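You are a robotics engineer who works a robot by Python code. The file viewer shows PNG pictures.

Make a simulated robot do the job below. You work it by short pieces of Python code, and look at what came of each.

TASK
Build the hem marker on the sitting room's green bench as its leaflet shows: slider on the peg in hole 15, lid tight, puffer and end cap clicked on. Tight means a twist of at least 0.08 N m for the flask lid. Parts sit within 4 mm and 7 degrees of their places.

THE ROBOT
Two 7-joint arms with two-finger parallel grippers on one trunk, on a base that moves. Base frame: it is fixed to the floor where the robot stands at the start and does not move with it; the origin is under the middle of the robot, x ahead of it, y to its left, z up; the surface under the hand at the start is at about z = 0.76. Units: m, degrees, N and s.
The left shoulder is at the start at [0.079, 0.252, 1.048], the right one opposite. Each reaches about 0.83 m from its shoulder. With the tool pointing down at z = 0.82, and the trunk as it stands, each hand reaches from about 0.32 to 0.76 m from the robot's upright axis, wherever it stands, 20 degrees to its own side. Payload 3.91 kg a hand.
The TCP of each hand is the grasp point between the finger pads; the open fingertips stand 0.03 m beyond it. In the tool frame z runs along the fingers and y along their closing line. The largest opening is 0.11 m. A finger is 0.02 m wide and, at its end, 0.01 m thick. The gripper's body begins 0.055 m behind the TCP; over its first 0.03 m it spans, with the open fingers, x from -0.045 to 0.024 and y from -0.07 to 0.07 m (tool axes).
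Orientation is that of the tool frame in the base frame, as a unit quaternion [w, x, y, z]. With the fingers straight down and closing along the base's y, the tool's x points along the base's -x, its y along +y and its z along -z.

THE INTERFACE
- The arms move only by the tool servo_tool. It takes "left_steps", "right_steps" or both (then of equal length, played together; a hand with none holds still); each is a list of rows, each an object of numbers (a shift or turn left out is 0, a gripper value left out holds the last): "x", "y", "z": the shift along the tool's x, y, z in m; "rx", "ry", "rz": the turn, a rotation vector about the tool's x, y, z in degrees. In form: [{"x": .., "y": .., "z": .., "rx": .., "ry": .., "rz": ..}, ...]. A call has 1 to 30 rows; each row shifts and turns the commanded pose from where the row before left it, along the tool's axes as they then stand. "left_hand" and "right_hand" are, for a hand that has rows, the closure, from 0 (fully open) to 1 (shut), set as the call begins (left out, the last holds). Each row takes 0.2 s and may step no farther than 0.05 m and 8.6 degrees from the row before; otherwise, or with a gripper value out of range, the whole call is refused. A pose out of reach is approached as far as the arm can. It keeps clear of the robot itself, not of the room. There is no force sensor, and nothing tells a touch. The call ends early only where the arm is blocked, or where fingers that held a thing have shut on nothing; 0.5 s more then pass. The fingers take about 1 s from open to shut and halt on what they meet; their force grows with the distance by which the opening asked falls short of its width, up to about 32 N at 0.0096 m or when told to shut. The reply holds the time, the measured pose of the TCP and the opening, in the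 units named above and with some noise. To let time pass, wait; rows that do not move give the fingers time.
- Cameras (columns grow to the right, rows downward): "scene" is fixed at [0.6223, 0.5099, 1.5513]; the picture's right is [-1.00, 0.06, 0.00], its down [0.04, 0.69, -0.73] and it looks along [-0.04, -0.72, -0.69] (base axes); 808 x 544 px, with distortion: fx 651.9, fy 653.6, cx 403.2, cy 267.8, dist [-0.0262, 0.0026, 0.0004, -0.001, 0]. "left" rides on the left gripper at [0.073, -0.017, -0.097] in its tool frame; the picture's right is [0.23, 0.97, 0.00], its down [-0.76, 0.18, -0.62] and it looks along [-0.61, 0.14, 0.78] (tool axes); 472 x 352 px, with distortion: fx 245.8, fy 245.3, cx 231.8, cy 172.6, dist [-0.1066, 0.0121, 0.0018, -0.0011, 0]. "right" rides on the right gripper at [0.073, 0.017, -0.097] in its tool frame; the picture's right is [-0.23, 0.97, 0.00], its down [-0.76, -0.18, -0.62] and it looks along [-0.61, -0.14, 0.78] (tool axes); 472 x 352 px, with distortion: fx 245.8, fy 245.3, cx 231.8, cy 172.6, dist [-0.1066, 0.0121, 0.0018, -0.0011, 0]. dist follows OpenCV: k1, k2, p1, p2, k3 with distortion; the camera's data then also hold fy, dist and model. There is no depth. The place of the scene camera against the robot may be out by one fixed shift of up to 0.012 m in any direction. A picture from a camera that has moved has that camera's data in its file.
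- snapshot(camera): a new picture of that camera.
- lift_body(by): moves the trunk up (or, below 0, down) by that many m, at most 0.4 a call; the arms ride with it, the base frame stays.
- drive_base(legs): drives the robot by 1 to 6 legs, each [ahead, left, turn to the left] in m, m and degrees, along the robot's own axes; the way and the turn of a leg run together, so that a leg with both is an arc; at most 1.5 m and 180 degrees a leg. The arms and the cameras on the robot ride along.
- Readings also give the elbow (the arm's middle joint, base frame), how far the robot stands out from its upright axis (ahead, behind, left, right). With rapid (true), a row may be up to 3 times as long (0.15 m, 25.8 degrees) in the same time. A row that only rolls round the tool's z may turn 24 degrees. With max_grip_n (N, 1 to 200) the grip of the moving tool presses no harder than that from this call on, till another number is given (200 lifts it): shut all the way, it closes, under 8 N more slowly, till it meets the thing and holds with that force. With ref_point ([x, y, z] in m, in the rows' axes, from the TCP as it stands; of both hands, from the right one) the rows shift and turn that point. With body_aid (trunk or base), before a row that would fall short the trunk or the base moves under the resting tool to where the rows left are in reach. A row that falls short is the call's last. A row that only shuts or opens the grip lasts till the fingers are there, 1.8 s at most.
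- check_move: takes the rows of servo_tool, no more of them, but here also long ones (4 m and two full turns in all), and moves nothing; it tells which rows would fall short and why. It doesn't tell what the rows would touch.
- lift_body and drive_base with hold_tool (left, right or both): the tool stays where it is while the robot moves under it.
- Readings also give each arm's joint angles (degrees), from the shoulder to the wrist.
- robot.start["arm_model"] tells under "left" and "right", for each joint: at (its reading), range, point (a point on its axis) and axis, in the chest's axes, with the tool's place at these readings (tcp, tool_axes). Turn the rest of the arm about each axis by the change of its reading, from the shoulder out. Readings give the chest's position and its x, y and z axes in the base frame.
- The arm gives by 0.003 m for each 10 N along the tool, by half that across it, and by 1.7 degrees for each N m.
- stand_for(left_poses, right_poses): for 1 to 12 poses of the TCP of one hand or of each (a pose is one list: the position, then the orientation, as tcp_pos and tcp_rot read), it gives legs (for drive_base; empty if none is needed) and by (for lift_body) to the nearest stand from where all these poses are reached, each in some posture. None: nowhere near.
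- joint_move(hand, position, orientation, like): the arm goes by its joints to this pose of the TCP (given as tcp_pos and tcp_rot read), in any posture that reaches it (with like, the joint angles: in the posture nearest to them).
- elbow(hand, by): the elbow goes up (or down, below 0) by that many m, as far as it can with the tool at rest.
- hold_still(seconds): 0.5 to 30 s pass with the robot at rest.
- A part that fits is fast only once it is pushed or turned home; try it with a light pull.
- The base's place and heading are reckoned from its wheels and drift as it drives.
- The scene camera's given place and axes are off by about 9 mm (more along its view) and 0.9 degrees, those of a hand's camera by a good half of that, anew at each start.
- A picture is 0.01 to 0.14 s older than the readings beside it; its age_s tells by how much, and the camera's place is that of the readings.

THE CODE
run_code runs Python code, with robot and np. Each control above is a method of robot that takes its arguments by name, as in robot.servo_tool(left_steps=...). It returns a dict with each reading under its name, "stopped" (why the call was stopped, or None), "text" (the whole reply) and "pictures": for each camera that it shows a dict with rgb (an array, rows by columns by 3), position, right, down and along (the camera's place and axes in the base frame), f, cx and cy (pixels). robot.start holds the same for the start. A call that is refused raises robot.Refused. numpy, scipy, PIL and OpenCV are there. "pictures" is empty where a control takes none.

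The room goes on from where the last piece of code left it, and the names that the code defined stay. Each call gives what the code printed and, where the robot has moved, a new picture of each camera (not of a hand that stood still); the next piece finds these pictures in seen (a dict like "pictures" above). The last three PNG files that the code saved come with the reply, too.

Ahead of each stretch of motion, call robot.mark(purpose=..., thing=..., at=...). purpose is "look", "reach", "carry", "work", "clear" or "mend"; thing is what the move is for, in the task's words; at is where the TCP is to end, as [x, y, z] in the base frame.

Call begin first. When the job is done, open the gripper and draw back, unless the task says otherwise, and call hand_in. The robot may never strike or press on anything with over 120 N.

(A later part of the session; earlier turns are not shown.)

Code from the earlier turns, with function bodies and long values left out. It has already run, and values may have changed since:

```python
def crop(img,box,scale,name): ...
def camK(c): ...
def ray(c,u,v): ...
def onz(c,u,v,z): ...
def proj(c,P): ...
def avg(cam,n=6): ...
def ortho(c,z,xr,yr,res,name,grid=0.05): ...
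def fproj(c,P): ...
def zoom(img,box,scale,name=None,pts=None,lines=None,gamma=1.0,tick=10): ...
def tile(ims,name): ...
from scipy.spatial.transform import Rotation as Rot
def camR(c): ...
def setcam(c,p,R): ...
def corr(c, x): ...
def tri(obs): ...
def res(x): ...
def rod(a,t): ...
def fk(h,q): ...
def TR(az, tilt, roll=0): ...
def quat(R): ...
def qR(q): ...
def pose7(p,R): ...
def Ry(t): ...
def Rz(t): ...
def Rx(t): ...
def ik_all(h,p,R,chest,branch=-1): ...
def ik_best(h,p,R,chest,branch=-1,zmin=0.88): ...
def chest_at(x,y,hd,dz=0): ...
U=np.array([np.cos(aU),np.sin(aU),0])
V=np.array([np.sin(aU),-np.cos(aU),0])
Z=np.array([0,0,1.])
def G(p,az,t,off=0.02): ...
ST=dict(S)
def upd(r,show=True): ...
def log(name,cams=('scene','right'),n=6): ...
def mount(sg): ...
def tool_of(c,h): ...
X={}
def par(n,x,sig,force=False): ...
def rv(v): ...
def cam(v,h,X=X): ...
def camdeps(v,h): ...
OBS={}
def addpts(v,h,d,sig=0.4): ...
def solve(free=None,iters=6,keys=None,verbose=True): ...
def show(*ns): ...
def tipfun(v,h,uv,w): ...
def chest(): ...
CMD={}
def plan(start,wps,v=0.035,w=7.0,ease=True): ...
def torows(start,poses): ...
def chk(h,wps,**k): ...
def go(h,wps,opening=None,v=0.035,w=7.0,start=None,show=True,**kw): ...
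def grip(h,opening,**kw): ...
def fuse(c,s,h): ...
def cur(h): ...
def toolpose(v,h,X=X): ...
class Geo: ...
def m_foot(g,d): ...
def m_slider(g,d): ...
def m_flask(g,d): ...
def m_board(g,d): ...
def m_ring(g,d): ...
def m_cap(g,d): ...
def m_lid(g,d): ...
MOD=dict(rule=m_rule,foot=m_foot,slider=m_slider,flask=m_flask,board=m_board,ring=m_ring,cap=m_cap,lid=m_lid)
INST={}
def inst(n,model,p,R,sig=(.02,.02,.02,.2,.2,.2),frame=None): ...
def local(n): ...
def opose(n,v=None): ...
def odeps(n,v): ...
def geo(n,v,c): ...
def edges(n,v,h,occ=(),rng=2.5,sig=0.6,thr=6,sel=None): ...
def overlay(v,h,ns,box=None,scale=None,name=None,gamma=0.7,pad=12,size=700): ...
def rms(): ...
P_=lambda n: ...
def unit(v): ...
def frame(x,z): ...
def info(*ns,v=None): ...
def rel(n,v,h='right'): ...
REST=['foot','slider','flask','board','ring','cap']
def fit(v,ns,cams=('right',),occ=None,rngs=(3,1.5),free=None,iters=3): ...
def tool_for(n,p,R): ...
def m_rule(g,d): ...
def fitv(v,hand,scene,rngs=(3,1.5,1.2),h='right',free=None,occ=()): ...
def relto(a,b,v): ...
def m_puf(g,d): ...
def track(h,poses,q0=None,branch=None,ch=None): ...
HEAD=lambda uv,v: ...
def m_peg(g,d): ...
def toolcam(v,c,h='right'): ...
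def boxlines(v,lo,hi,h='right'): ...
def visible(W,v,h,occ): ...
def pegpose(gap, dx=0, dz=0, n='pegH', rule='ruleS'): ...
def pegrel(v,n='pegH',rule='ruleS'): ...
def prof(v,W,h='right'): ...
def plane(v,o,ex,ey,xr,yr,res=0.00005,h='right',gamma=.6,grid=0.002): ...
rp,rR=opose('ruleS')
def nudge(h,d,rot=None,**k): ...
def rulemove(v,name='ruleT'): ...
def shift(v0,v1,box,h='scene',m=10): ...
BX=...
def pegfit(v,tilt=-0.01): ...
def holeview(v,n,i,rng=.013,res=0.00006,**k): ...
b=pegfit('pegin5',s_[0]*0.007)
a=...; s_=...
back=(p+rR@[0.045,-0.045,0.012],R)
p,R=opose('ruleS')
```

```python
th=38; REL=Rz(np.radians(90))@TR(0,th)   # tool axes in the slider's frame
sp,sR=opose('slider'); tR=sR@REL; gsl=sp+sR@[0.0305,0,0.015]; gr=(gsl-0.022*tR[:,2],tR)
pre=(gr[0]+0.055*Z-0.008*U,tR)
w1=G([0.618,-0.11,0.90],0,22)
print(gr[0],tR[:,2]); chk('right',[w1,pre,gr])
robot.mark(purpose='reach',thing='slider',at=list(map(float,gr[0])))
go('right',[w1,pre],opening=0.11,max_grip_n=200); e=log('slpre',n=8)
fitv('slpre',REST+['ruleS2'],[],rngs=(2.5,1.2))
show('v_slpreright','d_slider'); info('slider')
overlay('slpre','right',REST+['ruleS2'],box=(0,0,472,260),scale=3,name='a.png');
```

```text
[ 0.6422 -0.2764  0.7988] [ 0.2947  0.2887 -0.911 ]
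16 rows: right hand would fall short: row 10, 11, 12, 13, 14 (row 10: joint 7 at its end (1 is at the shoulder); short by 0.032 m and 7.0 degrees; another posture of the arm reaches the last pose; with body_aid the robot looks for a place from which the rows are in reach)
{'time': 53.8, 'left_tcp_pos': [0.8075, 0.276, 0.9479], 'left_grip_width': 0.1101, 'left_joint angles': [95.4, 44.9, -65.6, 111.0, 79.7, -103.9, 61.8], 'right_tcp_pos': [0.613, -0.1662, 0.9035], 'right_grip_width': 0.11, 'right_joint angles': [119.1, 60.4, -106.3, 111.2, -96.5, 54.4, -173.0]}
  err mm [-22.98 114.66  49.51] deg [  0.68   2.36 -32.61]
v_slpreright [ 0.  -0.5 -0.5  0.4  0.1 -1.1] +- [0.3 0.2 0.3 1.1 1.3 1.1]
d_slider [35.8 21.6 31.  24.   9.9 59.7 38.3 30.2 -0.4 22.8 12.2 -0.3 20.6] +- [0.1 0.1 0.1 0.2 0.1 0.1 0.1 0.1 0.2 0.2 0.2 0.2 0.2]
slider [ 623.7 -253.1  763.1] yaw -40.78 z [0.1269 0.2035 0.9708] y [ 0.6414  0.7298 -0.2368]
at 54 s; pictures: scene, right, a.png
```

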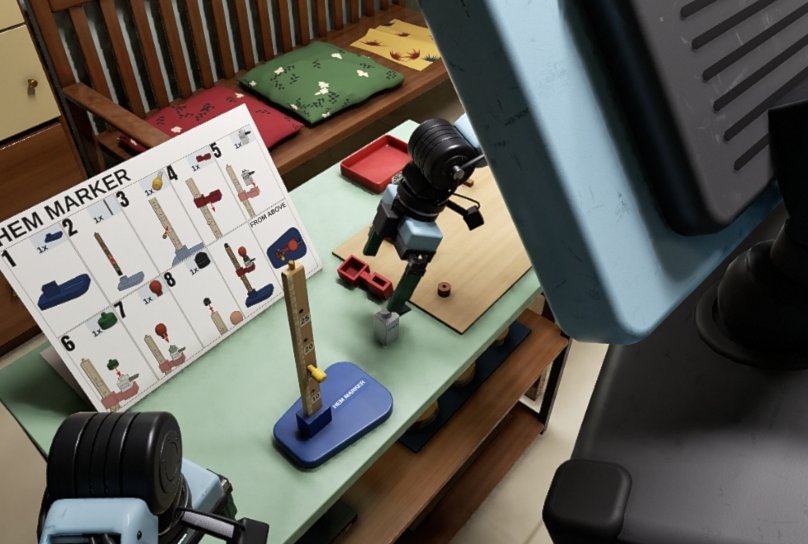

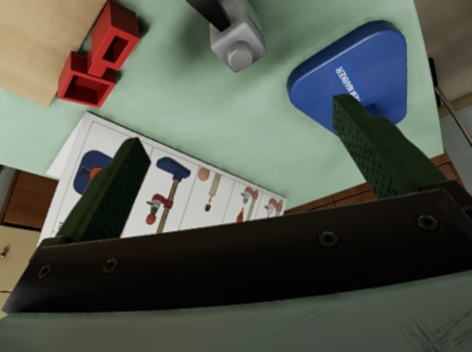

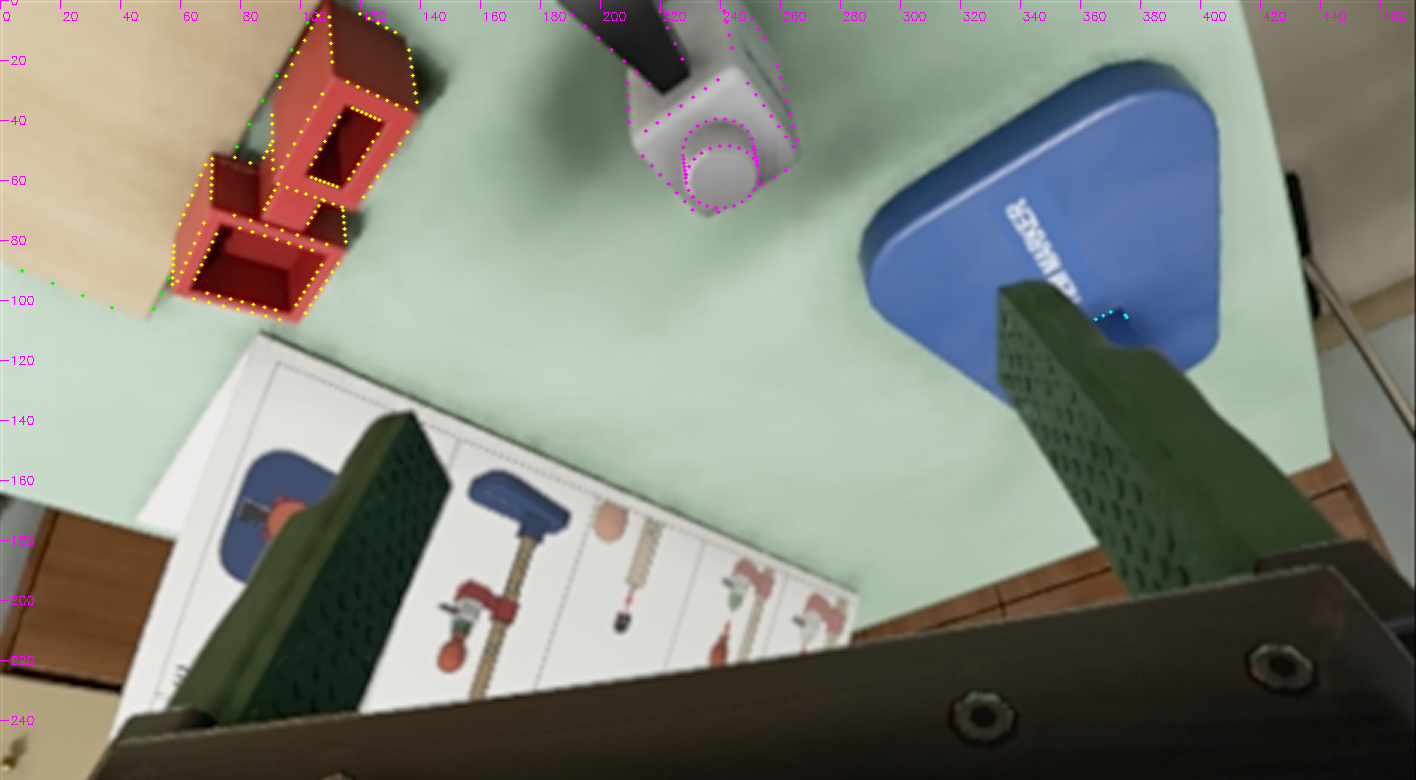

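```python
print(ST['text']); CMD.clear()
def go(h,wps,opening=None,v=0.035,w=7.0,start=None,show=True,**kw):
    st=start or CMD.get(h) or cur(h); ps=plan(st,wps,v,w); rows=torows(st,ps)
    cs=ps if len(ps)<=30 else [ps[i] for i in np.linspace(0,len(ps)-1,30).round().astype(int)]
    t=robot.check_move(**{h+'_steps':torows(st,cs)})['text']
    if 'every row is in reach' not in t: raise RuntimeError(t)
    for part in np.array_split(np.arange(len(rows)),int(np.ceil(len(rows)/30))):
        a={h+'_steps':[rows[i] for i in part]}
        if opening is not None: a[h+'_hand']=float(np.clip(1-opening/0.11,0,1))
        r=robot.servo_tool(**a,**kw)
        bad=r['stopped'] or 'short' in r['text']
        if bad: break
    upd(r,show); CMD[h]=wps[-1] if not bad else None
    p,R=cur(h)
    print('  err mm',np.round((p-wps[-1][0])*1000,2),'deg',np.round(np.degrees(Rot.from_matrix(R@wps[-1][1].T).as_rotvec()),2))
    if bad: raise RuntimeError(r['text'])
    return r
# leaflet plane
c=cam('start','scene'); lA=onz(c,107,423.5,0.7606); lB=onz(c,323,269,0.7606); lu=unit(lA-lB); o,d=ray(c,244.5,103.5); lT=o+d*((lB-o)@lu)/(d@lu); print(lA,lB,lT)
def leafdist(P):
    ev=unit(lT-lB); q=P-lB; a=np.clip(q@lu,0,np.linalg.norm(lA-lB)); b=np.clip(q@ev,0,np.linalg.norm(lT-lB)); return np.linalg.norm(q-a[:,None]*lu-b[:,None]*ev,axis=1)
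def handpts(p,R,w=0.11,h='right'):
    sg=1 if h=='right' else -1
    L=[[x,s*(w/2+t),z] for x in(-.01,.01) for s in(-1,1) for t,z in((0,.03),(.01,.03),(.018,0),(.018,-.025),(.02,-.05))]+[[x,y,z] for x in(-.024,.024) for y in np.linspace(-.07,.07,15) for z in(-.055,-.085)]+[[-.045,y,z] for y in(-.014,0,.014) for z in(-.06,-.1)]
    L+=[[.08+a,sg*.019+b,-.108+c] for a in(-.022,.022) for b in(-.02,.02) for c in(-.022,.022)]+[[.045*np.cos(t),.045*np.sin(t),z] for t in np.arange(0,6.28,.52) for z in(-.12,-.17,-.22)]
    return np.array(L)@R.T+p
def ruledist(P):
    p,R=opose('ruleS2'); q=(P-p)@R; return np.linalg.norm(np.maximum(np.abs(q-[0,0,.15])-[.012,.005,.151],0),axis=1)
def simjoint(h,q1,n=12):
    q0=np.array(ST[h+'_joint angles']); cp,cR=chest()
    for t in np.linspace(0,1,n):
        p,R,_,_=fk(h,np.radians(q0+t*(q1-q0))); p=cR@p+cp; R=cR@R; H=handpts(p,R,h=h)
        print('%.2f'%t,np.round(p,3),'zmin %.3f leaf %.3f rule %.3f flask %.3f'%(H[:,2].min(),leafdist(H).min(),ruledist(H).min(),np.linalg.norm(H-[.617,-.156,.815],axis=1).min()))
pre2=(gr[0]+0.085*Z-0.012*U-0.02*V,tR)
Q,m,el=ik_all('right',*pre2,chest(),-1); q0=np.array(ST['right_joint angles']); i=(np.abs(Q-q0)[:,:4].sum(1)+5*np.maximum(30-m,0)).argmin(); q1=Q[i]; print(q1,m[i])
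simjoint('right',q1); print('leaf at grasp',leafdist(handpts(*gr)).min())
```

```text
time: 53.8
left_tcp_pos: [0.8075, 0.276, 0.9479]
left_tcp_rot: [0.0, 0.247, 0.969, 0.0]
left_grip_width: 0.1101
left_joint angles: [95.4, 44.9, -65.6, 111.0, 79.7, -103.9, 61.8]
left_elbow: [0.7797, 0.5736, 1.0687]
right_tcp_pos: [0.613, -0.1662, 0.9035]
right_tcp_rot: [0.195, -0.143, 0.97, 0.026]
right_grip_width: 0.11
right_joint angles: [119.1, 60.4, -106.3, 111.2, -96.5, 54.4, -173.0]
right_elbow: [0.2535, -0.275, 1.1514]
right hand out of reach, approached as far as the arm can: row 10 (row 10: joint 7 at its end (1 is at the shoulder); short by 0.01 m and 3.0 degrees)
right joints allow a turn about the tool's z of: [340.0, 0.0]
trunk travel left (down, up): [-0.41, 0.104]
robot x, y, heading: [0.2885, 0.3081, -28.8]
stands out: [0.575, 0.287, 0.543, 0.6]
chest position: [0.3267, 0.288, 1.1561]
chest axes: [[0.79, -0.4314, -0.4355], [0.4792, 0.8777, -0.0002], [0.3824, -0.2085, 0.9002]]
[ 1.0094 -0.0068  0.7606] [ 0.7242 -0.3107  0.7606] [ 0.8337 -0.4135  1.0245]
[ 117.8361   57.5177 -109.0142   82.1358  115.0687  -58.3802  -63.4236] 37.985792153222086
0.00 [ 0.614 -0.169  0.903] zmin 0.871 leaf 0.155 rule 0.140 flask 0.071
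0.09 [ 0.633 -0.132  0.92 ] zmin 0.865 leaf 0.176 rule 0.087 flask 0.059
0.18 [ 0.66  -0.116  0.95 ] zmin 0.881 leaf 0.195 rule 0.061 flask 0.077
0.27 [ 0.691 -0.126  0.983] zmin 0.911 leaf 0.205 rule 0.095 flask 0.114
0.36 [ 0.72  -0.159  1.008] zmin 0.941 leaf 0.185 rule 0.115 flask 0.146
0.45 [ 0.739 -0.208  1.017] zmin 0.967 leaf 0.126 rule 0.145 flask 0.168
0.55 [ 0.743 -0.261  1.006] zmin 0.981 leaf 0.076 rule 0.188 flask 0.193
0.64 [ 0.732 -0.306  0.98 ] zmin 0.939 leaf 0.058 rule 0.224 flask 0.198
0.73 [ 0.708 -0.331  0.944] zmin 0.884 leaf 0.070 rule 0.256 flask 0.190
0.82 [ 0.676 -0.332  0.909] zmin 0.846 leaf 0.050 rule 0.283 flask 0.176
0.91 [ 0.645 -0.309  0.886] zmin 0.832 leaf 0.061 rule 0.280 flask 0.123
1.00 [ 0.619 -0.271  0.884] zmin 0.850 leaf 0.086 rule 0.250 flask 0.079
leaf at grasp 0.025645703170591564
at 54 s; pictures: none, as the robot has not moved
```

```python
pre2=(gr[0]+0.095*Z-0.025*U-0.022*V,tR)
Q,m,el=ik_all('right',*pre2,chest(),-1); i=(np.abs(Q-q0)[:,:4].sum(1)+5*np.maximum(30-m,0)).argmin(); q1=Q[i]
robot.mark(purpose='reach',thing='slider',at=list(map(float,gr[0])))
r=upd(robot.joint_move(hand='right',position=list(map(float,pre2[0])),orientation=quat(tR),like=list(map(float,q1))),'all'); CMD.clear()
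e=log('slpre2',n=8)
fitv('slpre2',REST+['ruleS2'],[],rngs=(2.5,1.2))
show('v_slpre2right','d_slider'); info('slider')
overlay('slpre2','right',REST+['ruleS2'],box=(0,0,472,260),scale=3,name='a.png');
```

```text
time: 59.6
left_tcp_pos: [0.8076, 0.2758, 0.9477]
left_tcp_rot: [0.0, 0.247, 0.969, 0.0]
left_grip_width: 0.1101
left_joint angles: [95.5, 44.9, -65.5, 111.0, 79.8, -104.0, 61.8]
left_elbow: [0.7797, 0.5736, 1.0687]
right_tcp_pos: [0.6096, -0.2792, 0.8928]
right_tcp_rot: [0.199, -0.411, 0.887, 0.073]
right_grip_width: 0.11
right_joint angles: [111.2, 60.1, -97.0, 82.3, 110.1, -64.3, -62.7]
right_elbow: [0.2562, -0.2717, 1.129]
trunk travel left (down, up): [-0.41, 0.104]
robot x, y, heading: [0.2885, 0.308, -28.8]
stands out: [0.635, 0.287, 0.542, 0.591]
chest position: [0.3257, 0.2882, 1.1555]
chest axes: [[0.7894, -0.431, -0.437], [0.4792, 0.8777, 0.0], [0.3836, -0.2094, 0.8994]]
v_slpre2right [ 0.1 -0.3  0.1  0.7 -0.3 -0.4] +- [0.3 0.3 0.3 1.  1.3 0.8]
d_slider [35.7 21.6 31.  24.1  9.8 59.7 38.3 30.3 -0.4 22.8 12.2 -0.2 20.6] +- [0.1 0.1 0.1 0.1 0.1 0.1 0.1 0.1 0.2 0.2 0.2 0.2 0.2]
slider [ 623.6 -253.1  763.1] yaw -40.76 z [0.1269 0.2043 0.9707] y [ 0.6411  0.7298 -0.2374]
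at 60 s; pictures: scene, right, a.png
```

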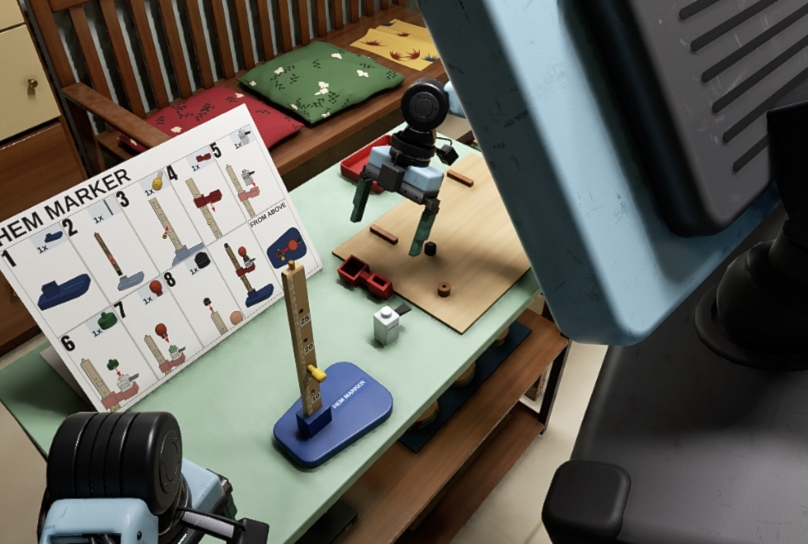

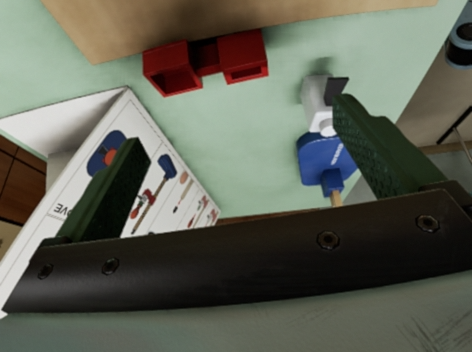

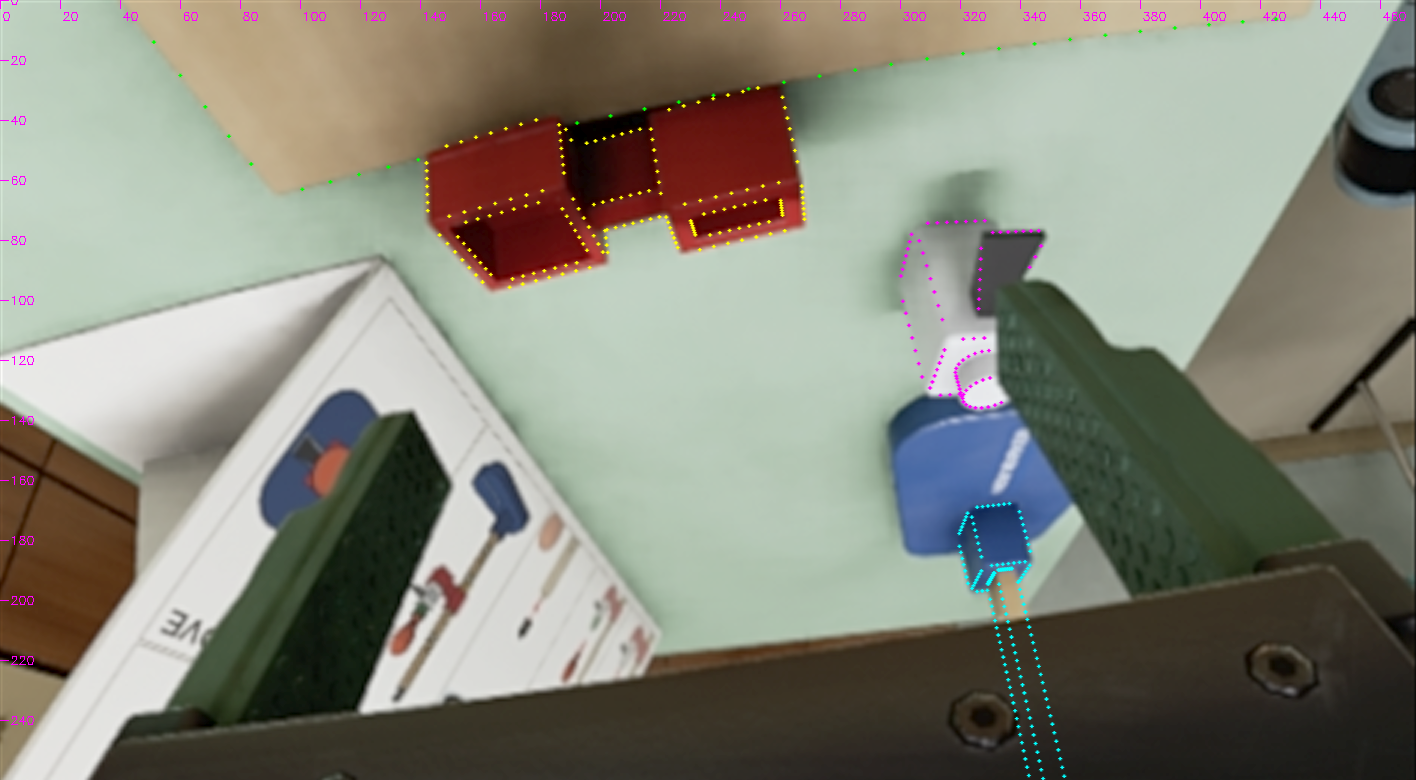

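```python
sp,sR=opose('slider'); tR=sR@REL; gsl=sp+sR@[0.0305,0,0.015]; gr=(gsl-0.022*tR[:,2],tR)
go('right',[(gr[0]+0.045*Z-0.006*sR[:,1],tR),(gr[0]+0.02*Z,tR),gr],start=toolpose('slpre2','right'),v=0.02); e=log('slgrasp',n=6)
fitv('slgrasp',REST+['ruleS2'],[],rngs=(2.5,1.2))
p,R=rel('slider','slgrasp'); print(p+R@[0.0305,0,0.015],'\n',R); show('d_slider')
overlay('slgrasp','right',REST+['ruleS2'],box=(100,50,380,230),scale=5,name='a.png');
```

```text
{'time': 61.5, 'left_tcp_pos': [0.8075, 0.2757, 0.9479], 'left_grip_width': 0.1101, 'left_joint angles': [95.3, 44.9, -65.7, 110.9, 79.6, -103.8, 61.7], 'right_tcp_pos': [0.6421, -0.2772, 0.7994], 'right_grip_width': 0.11, 'right_joint angles': [102.0, 49.8, -99.2, 68.6, 112.1, -55.7, -69.9]}
  err mm [ 0.04 -0.89  1.19] deg [-0.26  0.09  0.12]
[-0.0005  0.001   0.0226] 
 [[ 0.0025 -0.7902 -0.6128]
 [-1.     -0.0017 -0.0019]
 [ 0.0005  0.6128 -0.7902]]
d_slider [35.6 21.6 31.  24.2  9.8 59.7 38.3 30.3 -0.2 22.9 12.2 -0.1 20.7] +- [0.1 0.1 0.1 0.1 0.1 0.1 0.1 0.1 0.2 0.2 0.2 0.2 0.1]
at 61 s; pictures: scene, right, a.png
```

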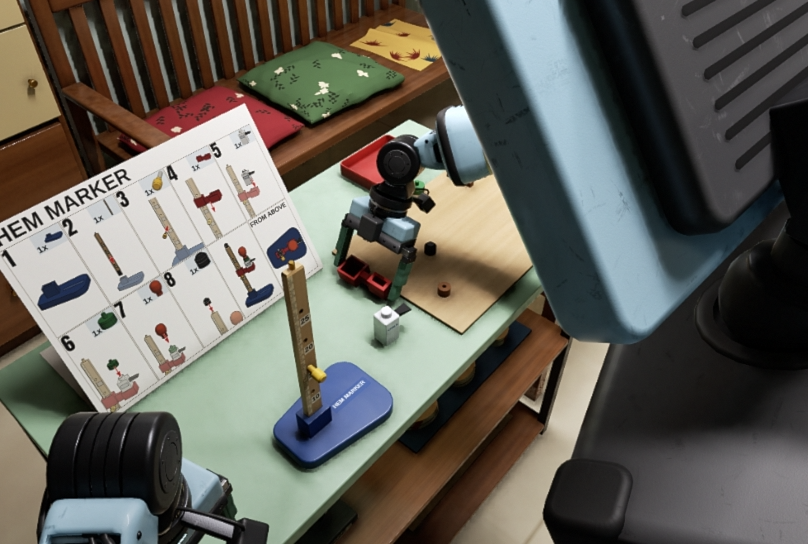

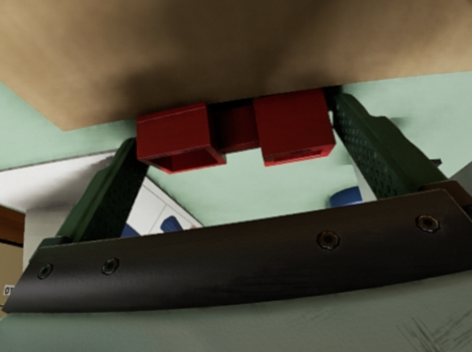

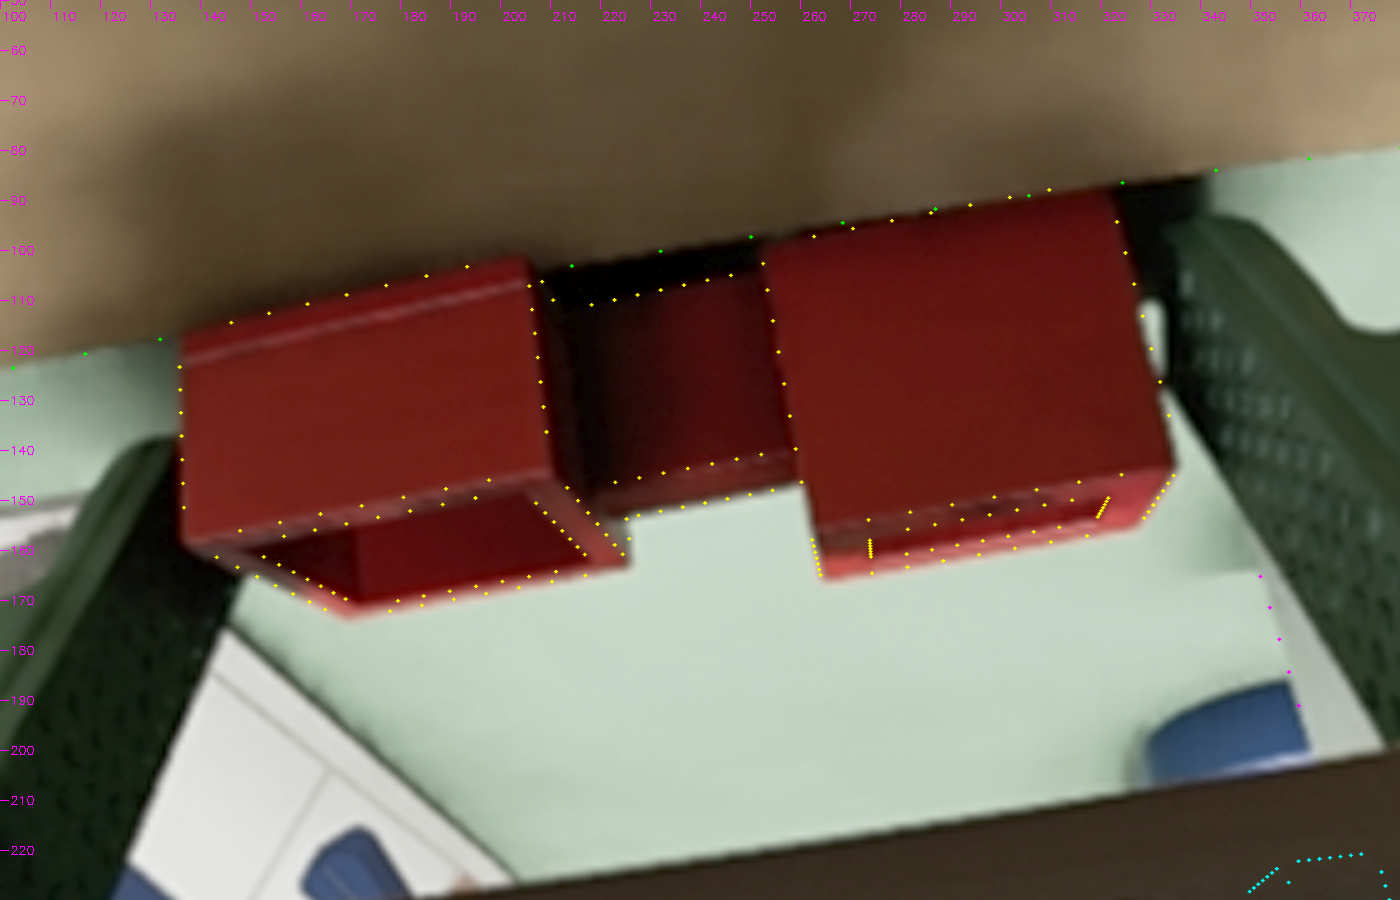

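```python
grip('right',0,max_grip_n=26)
p,R=rel('slider','slgrasp'); p[1]=0.0305; inst('slH','slider',p,R,sig=(.0007,.0005,.0007,.005,.03,.005),frame='right')
rp,rR=opose('ruleS2'); LR=X['d_rule'][5]
def slpose(z,dx=0,dy=0,n='slH',rule='ruleS2'):
    rp,rR=opose(rule); return tool_for(n,rp+rR@[dx,dy,z],rR)
robot.mark(purpose='carry',thing='slider onto the rule, down to the peg',at=list(map(float,slpose(0.133)[0])))
assert 0.092<ST['right_grip_width']<0.098
wps=[(gr[0]+0.07*Z-0.005*V,tR),G([0.655,-0.16,1.02],5,30,0.022),slpose(LR+0.028,0.035,0),slpose(LR+0.016)]
lp,lR=local('slH'); C=np.array([[x,y,0] for x in(-.018,.018,.079) for y in(-.019,.019)])@lR.T+lp
for p,R in plan(CMD['right'],wps):
    H=np.vstack([handpts(p,R,0.096),C@R.T+p]); print(np.round(p,3),'leaf %.3f rule %.3f'%(leafdist(H).min(),ruledist(H).min()))
chk('right',wps+[slpose(0.13)])
```

```text
{'time': 62.3, 'left_tcp_pos': [0.8075, 0.2758, 0.9478], 'left_grip_width': 0.1101, 'left_joint angles': [95.2, 44.9, -65.7, 110.9, 79.6, -103.8, 61.7], 'right_tcp_pos': [0.6423, -0.2772, 0.7992], 'right_grip_width': 0.097, 'right_joint angles': [102.0, 49.8, -99.2, 68.5, 112.1, -55.7, -69.9]}
[ 0.641 -0.276  0.817] leaf 0.040 rule 0.245
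[ 0.639 -0.274  0.851] leaf 0.060 rule 0.244
[ 0.638 -0.271  0.882] leaf 0.076 rule 0.239
[ 0.639 -0.261  0.912] leaf 0.094 rule 0.225
[ 0.639 -0.246  0.941] leaf 0.116 rule 0.205
[ 0.64  -0.226  0.968] leaf 0.139 rule 0.183
[ 0.641 -0.205  0.994] leaf 0.164 rule 0.159
[ 0.643 -0.183  1.017] leaf 0.187 rule 0.137
[ 0.644 -0.164  1.036] leaf 0.209 rule 0.116
[ 0.645 -0.146  1.054] leaf 0.228 rule 0.099
[ 0.646 -0.128  1.072] leaf 0.249 rule 0.081
[ 0.648 -0.11   1.089] leaf 0.269 rule 0.065
[ 0.65  -0.092  1.105] leaf 0.290 rule 0.051
[ 0.652 -0.073  1.118] leaf 0.309 rule 0.038
[ 0.656 -0.054  1.127] leaf 0.327 rule 0.025
[ 0.66  -0.034  1.132] leaf 0.343 rule 0.021
[ 0.673 -0.012  1.128] leaf 0.347 rule 0.016
[0.686 0.    1.12 ] leaf 0.342 rule 0.011
23 rows: every row is in reach
at 62 s; pictures: scene, right
```

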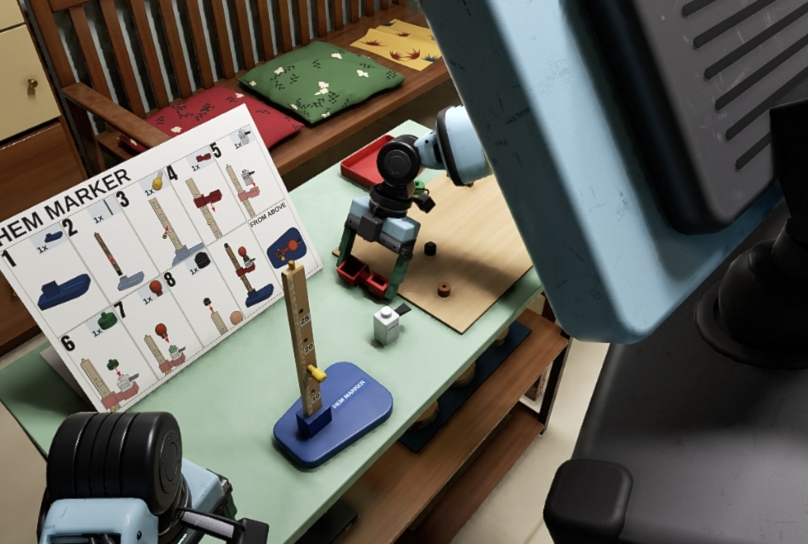

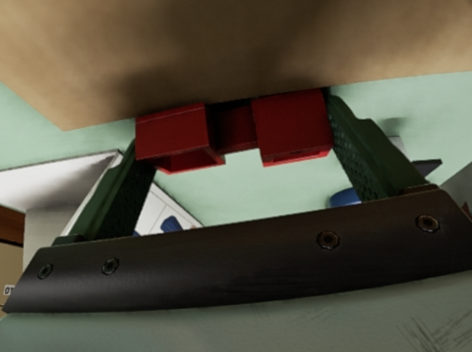

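```python
go('right',wps[:2]+[slpose(LR+0.028,0.028,0)]); e=log('slapp',n=10)
camdeps('slapp','right'); REST=['foot','flask','board','ring','cap']
overlay('slapp','right',['ruleS2','slH','pegS']+REST,box=(0,0,472,260),scale=3,name='a.png');
overlay('slapp','scene',['ruleS2','slH'],box=(250,190,370,320),scale=8,name='b.png');
```

```text
{'time': 66.2, 'left_tcp_pos': [0.8074, 0.2755, 0.9478], 'left_grip_width': 0.1101, 'left_joint angles': [95.5, 44.9, -65.6, 111.0, 79.8, -104.0, 61.8], 'right_tcp_pos': [0.6672, -0.0186, 1.1319], 'right_grip_width': 0.097, 'right_joint angles': [145.3, 27.9, -96.6, 117.0, 79.5, -93.2, 101.8]}
  err mm [-0.75  1.15 -0.16] deg [-0.14 -0.13  0.2 ]
at 66 s; pictures: scene, right, a.png, b.png
```

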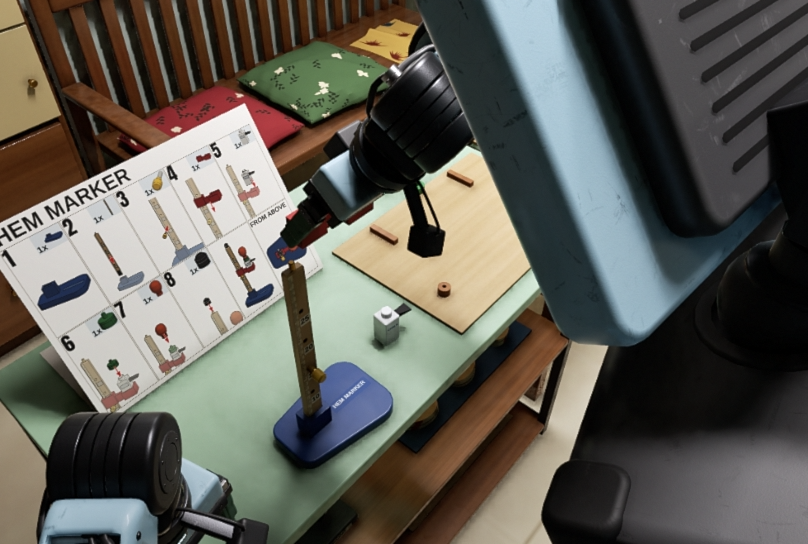

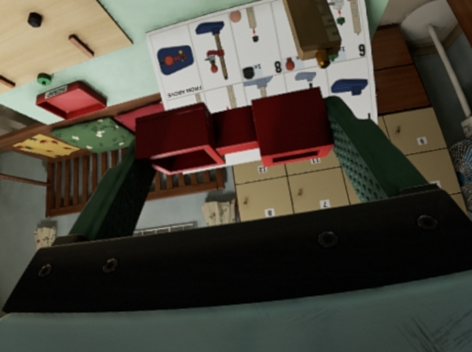

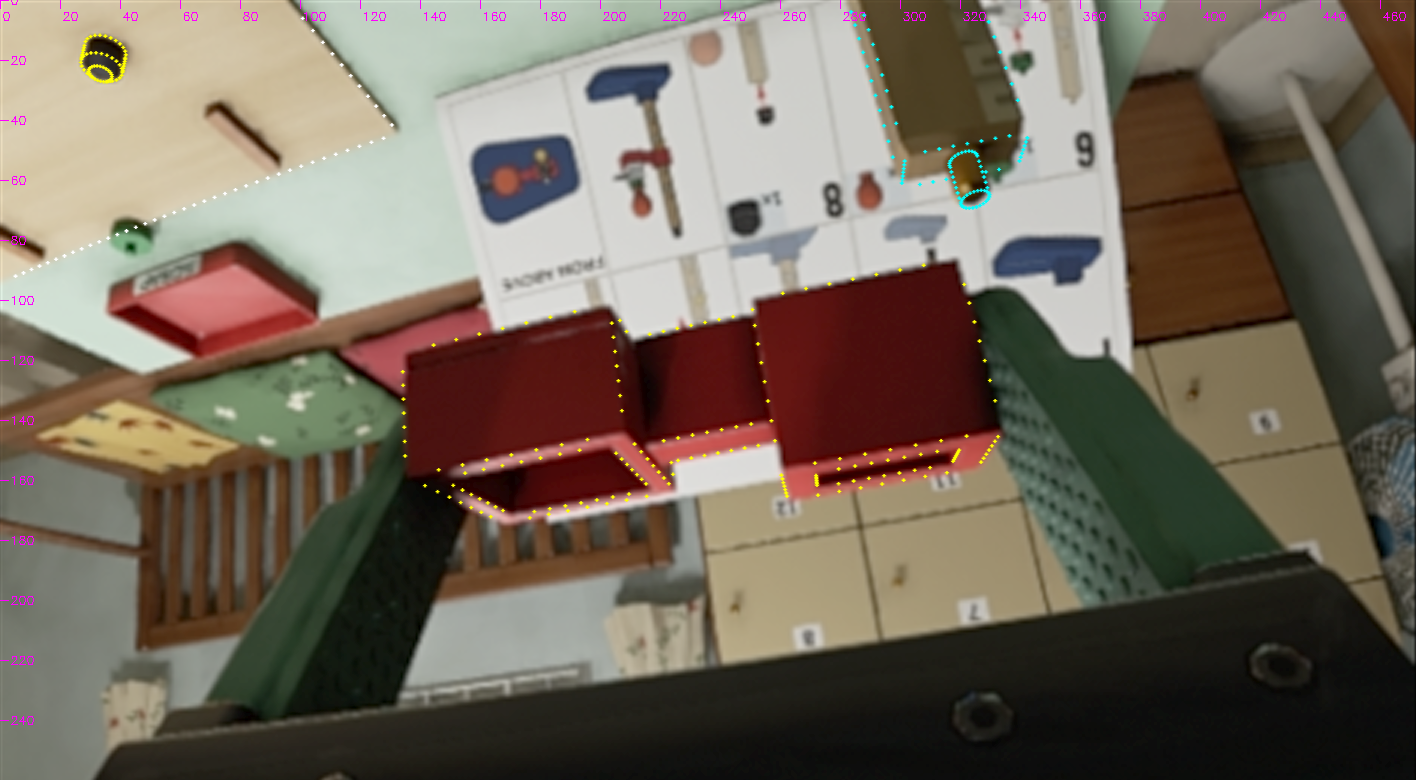

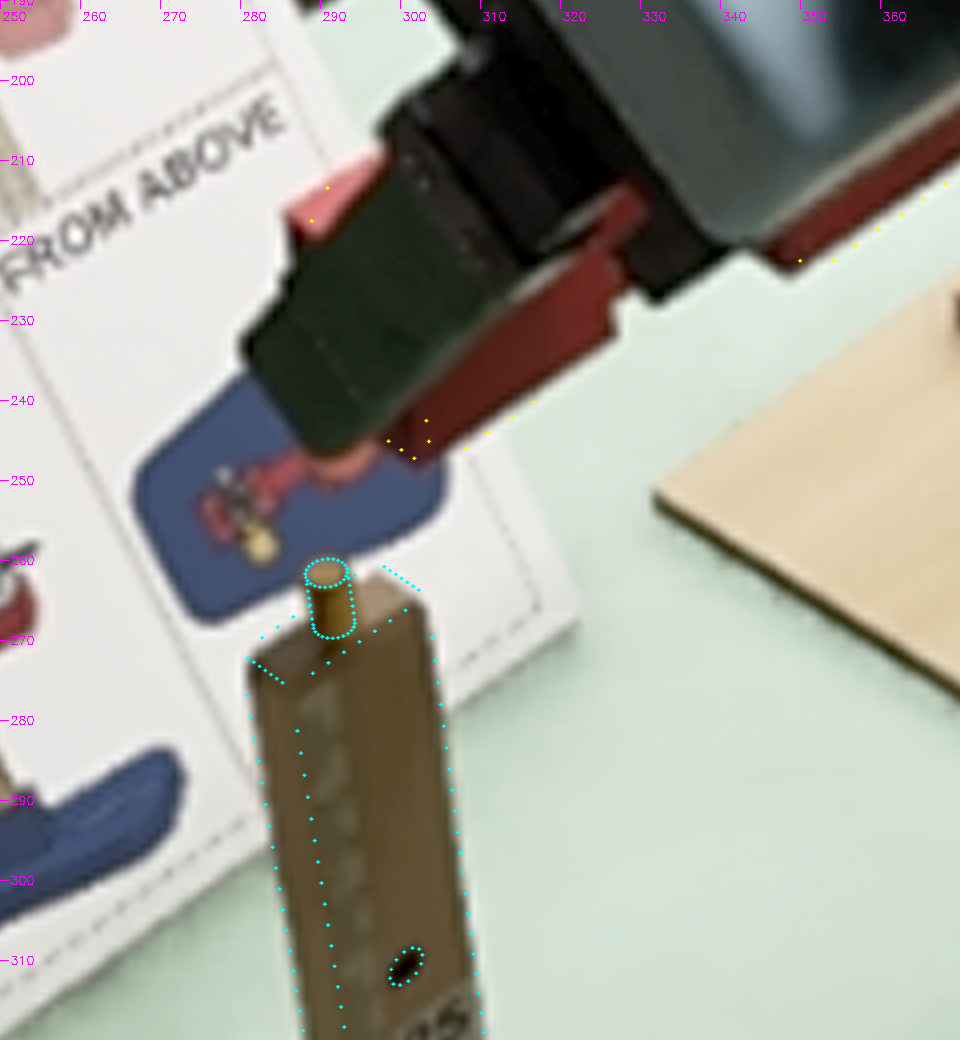

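```python
def m_rule2(g,d):
    w,t,sh,h10,hr,L,sr,sl,c,k=d
    g.box(0,w,t,sh,L-c,nz=90,bottom=False); g.rect(0,w-2*k,t-2*k,L); g.solid((0,0,L-c/2),(w/2-k,t/2-k,c/2))
    for i in range(4): g.circ((0,-t/2,h10+0.05*i),1,hr,12)
    g.cone(sr,L,sr,L+sl)
MOD['rule2']=m_rule2; par('d_rule2',np.r_[X['d_rule'][:5],.2912,.003,.0085,.004,.0012],[.0002,.0002,.0002,.0002,.0002,.001,.0005,.002,.002,.001])
for k in [k for k in OBS if k[0]=='e' and k[1]=='ruleS2']: del OBS[k]
INST['ruleS2']['model']='rule2'
edges('ruleS2','pegback','right',occ=['pegS'],rng=1.2); edges('ruleS2','slpre2','scene',occ=['pegS'],rng=1.5)
fitv('slapp',REST+['ruleS2','slH'],['ruleS2','slH'],rngs=(2.5,1.5,1.2),occ=['pegS'])
show('d_rule2','o_slH','v_slappright','scene'); relto('slH','ruleS2','slapp'); relto('ruleS2','foot',None)
a=overlay('slapp','right',['ruleS2','slH'],box=(245,0,355,170),scale=5,gamma=.5)
LR=X['d_rule2'][5]
go('right',[slpose(LR+0.02,0.008,0),slpose(LR+0.012),slpose(LR+0.004)],start=toolpose('slapp','right'),v=0.012); e=log('slover',n=10)
fitv('slover',REST+['ruleS2','slH'],['ruleS2','slH'],rngs=(2.5,1.5,1.2),occ=['pegS'],free=['v_sloverright'])
relto('slH','ruleS2','slover')
tile([a,overlay('slover','right',['ruleS2','slH'],box=(235,0,345,170),scale=5,gamma=.5),overlay('slover','scene',['ruleS2','slH'],box=(255,230,325,320),scale=6,gamma=.5)],'a.png')
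```

```text
d_rule2 [ 23.7   9.9  33.4  79.1   3.  291.9   3.1   8.5   3.    1.1] +- [0.1 0.1 0.2 0.2 0.1 0.3 0.1 0.2 0.2 0.1]
o_slH [-0.   0.1  0.1  1.3  2.8 -2.2] +- [0.2 0.1 0.3 3.  3.6 2.4]
v_slappright [ 0.6  0.2  0.1  0.4  1.1 -1.2] +- [0.3 0.3 0.3 0.8 1.1 1.1]
scene [ -0.5   5.8   1.1  -2.2  -7.4 -21.4] +- [0.8 0.8 0.8 0.7 0.7 0.8]
slH in ruleS2 [ 26.97   0.05 319.47] deg [-0.22 -0.17  0.37]
ruleS2 in foot [ -0.22  -0.12 -33.28] deg [-0.02  0.03  0.35]
{'time': 67.7, 'left_tcp_pos': [0.8075, 0.2758, 0.9476], 'left_grip_width': 0.1101, 'left_joint angles': [95.2, 44.9, -65.8, 110.9, 79.6, -103.7, 61.7], 'right_tcp_pos': [0.6839, 0.0018, 1.1088], 'right_grip_width': 0.097, 'right_joint angles': [142.8, 22.8, -98.8, 114.5, 77.1, -91.9, 105.3]}
  err mm [-0.57  0.49 -0.82] deg [-0.06  0.31 -0.13]
slH in ruleS2 [  0.21   0.11 295.18] deg [-0.2  -0.25 -0.15]
at 68 s; pictures: scene, right, a.png
```

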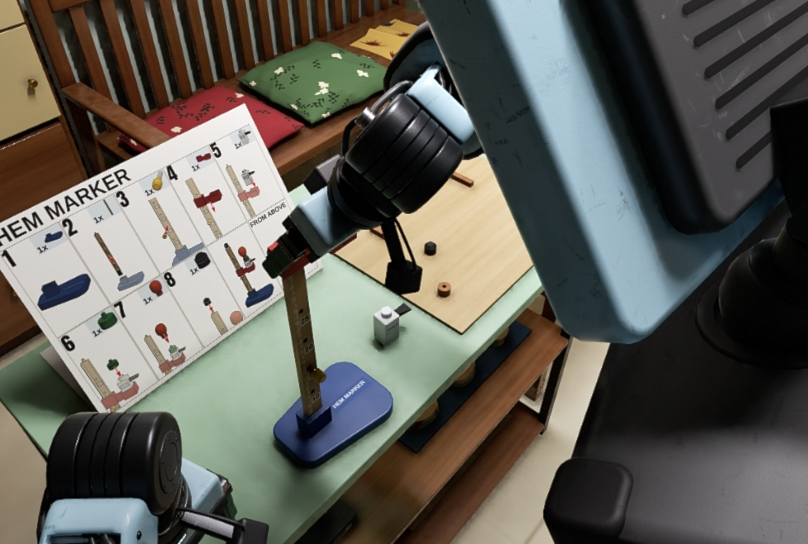

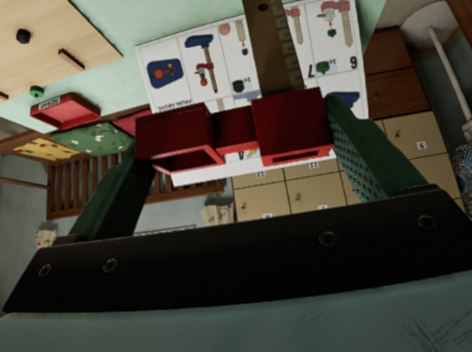

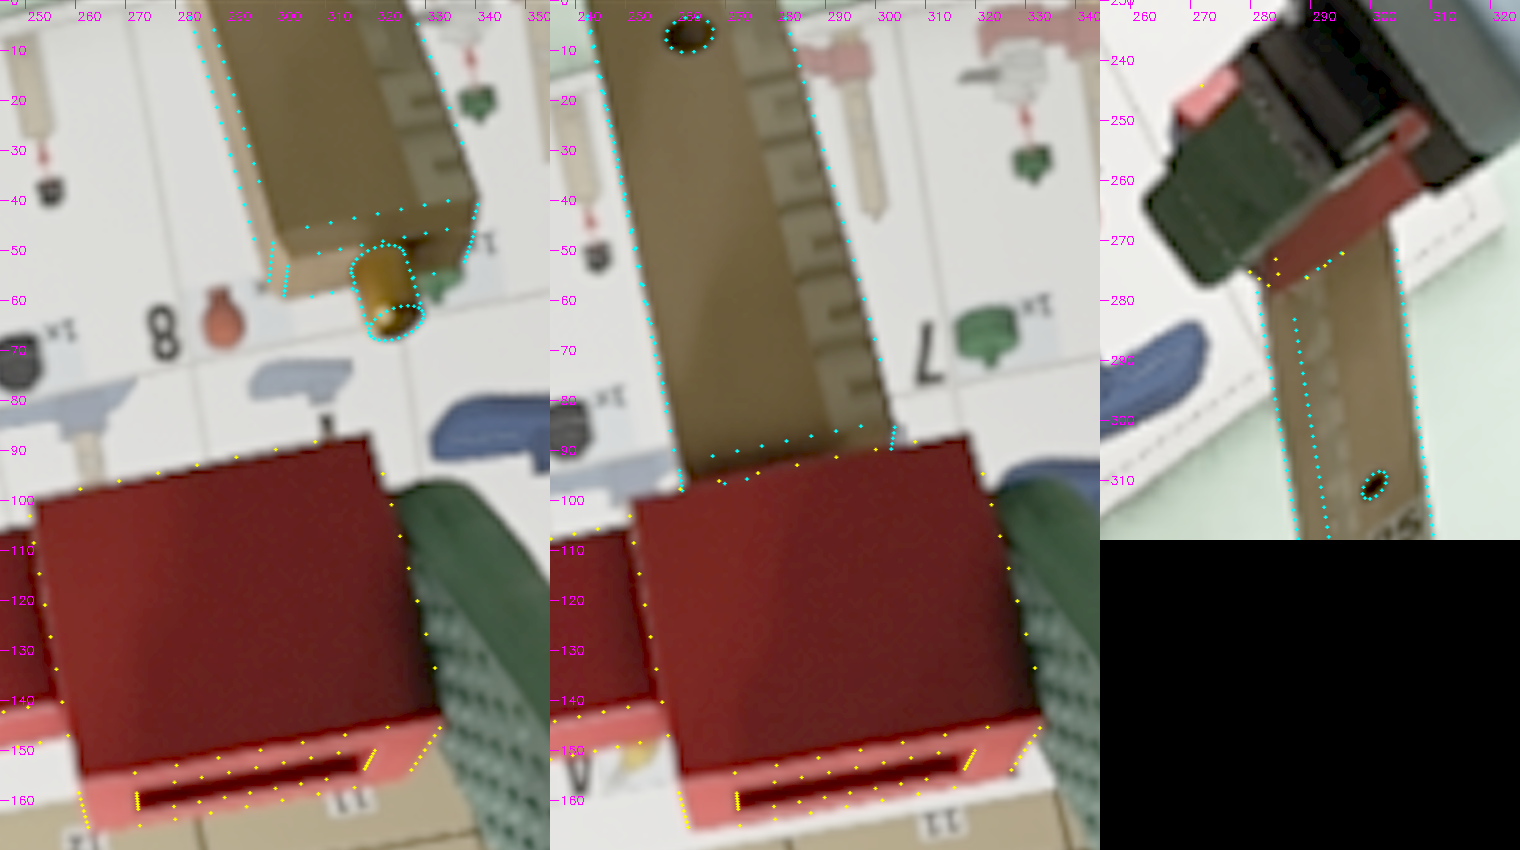

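```python
def zerr(): return cur('right')[0][2]-CMD['right'][0][2]
go('right',[slpose(LR-0.008)],start=toolpose('slover','right'),v=0.003,show=False)
assert zerr()<0.0018
go('right',[slpose(LR-0.05)],v=0.010,show=False)
assert zerr()<0.0018
e=log('slmid',n=4)
fitv('slmid',REST+['ruleS2'],[],rngs=(2.5,1.2),occ=['pegS','slH'],free=['v_slmidright']); relto('slH','ruleS2','slmid')
go('right',[slpose(0.138)],start=toolpose('slmid','right'),v=0.012); e=log('sllow',n=6)
fitv('sllow',REST+['ruleS2','pegS'],[],rngs=(2.5,1.2),occ=['slH'],free=['v_sllowright']); relto('slH','ruleS2','sllow')
overlay('sllow','right',['ruleS2','slH','pegS']+REST,box=(100,0,380,230),scale=4.5,name='a.png',gamma=.55);
```

```text
err mm [-0.57 -0.63 -0.92] deg [-0.11 -0.2  -0.2 ]
  err mm [-0.35  0.69 -0.91] deg [-0.1  -0.24 -0.23]
slH in ruleS2 [ -0.05   0.03 241.51] deg [ 0.29  0.13 -0.24]
{'time': 72.9, 'left_tcp_pos': [0.8075, 0.2756, 0.948], 'left_grip_width': 0.1101, 'left_joint angles': [95.4, 44.9, -65.6, 111.0, 79.7, -103.9, 61.8], 'right_tcp_pos': [0.686, 0.0018, 0.9513], 'right_grip_width': 0.097, 'right_joint angles': [128.5, 20.0, -111.5, 117.8, 57.3, -85.4, 118.0]}
  err mm [ 0.05  0.03 -0.41] deg [-0.08 -0.18  0.29]
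slH in ruleS2 [ -0.08  -0.29 138.22] deg [0.22 0.08 0.25]
at 73 s; pictures: scene, right, a.png
```

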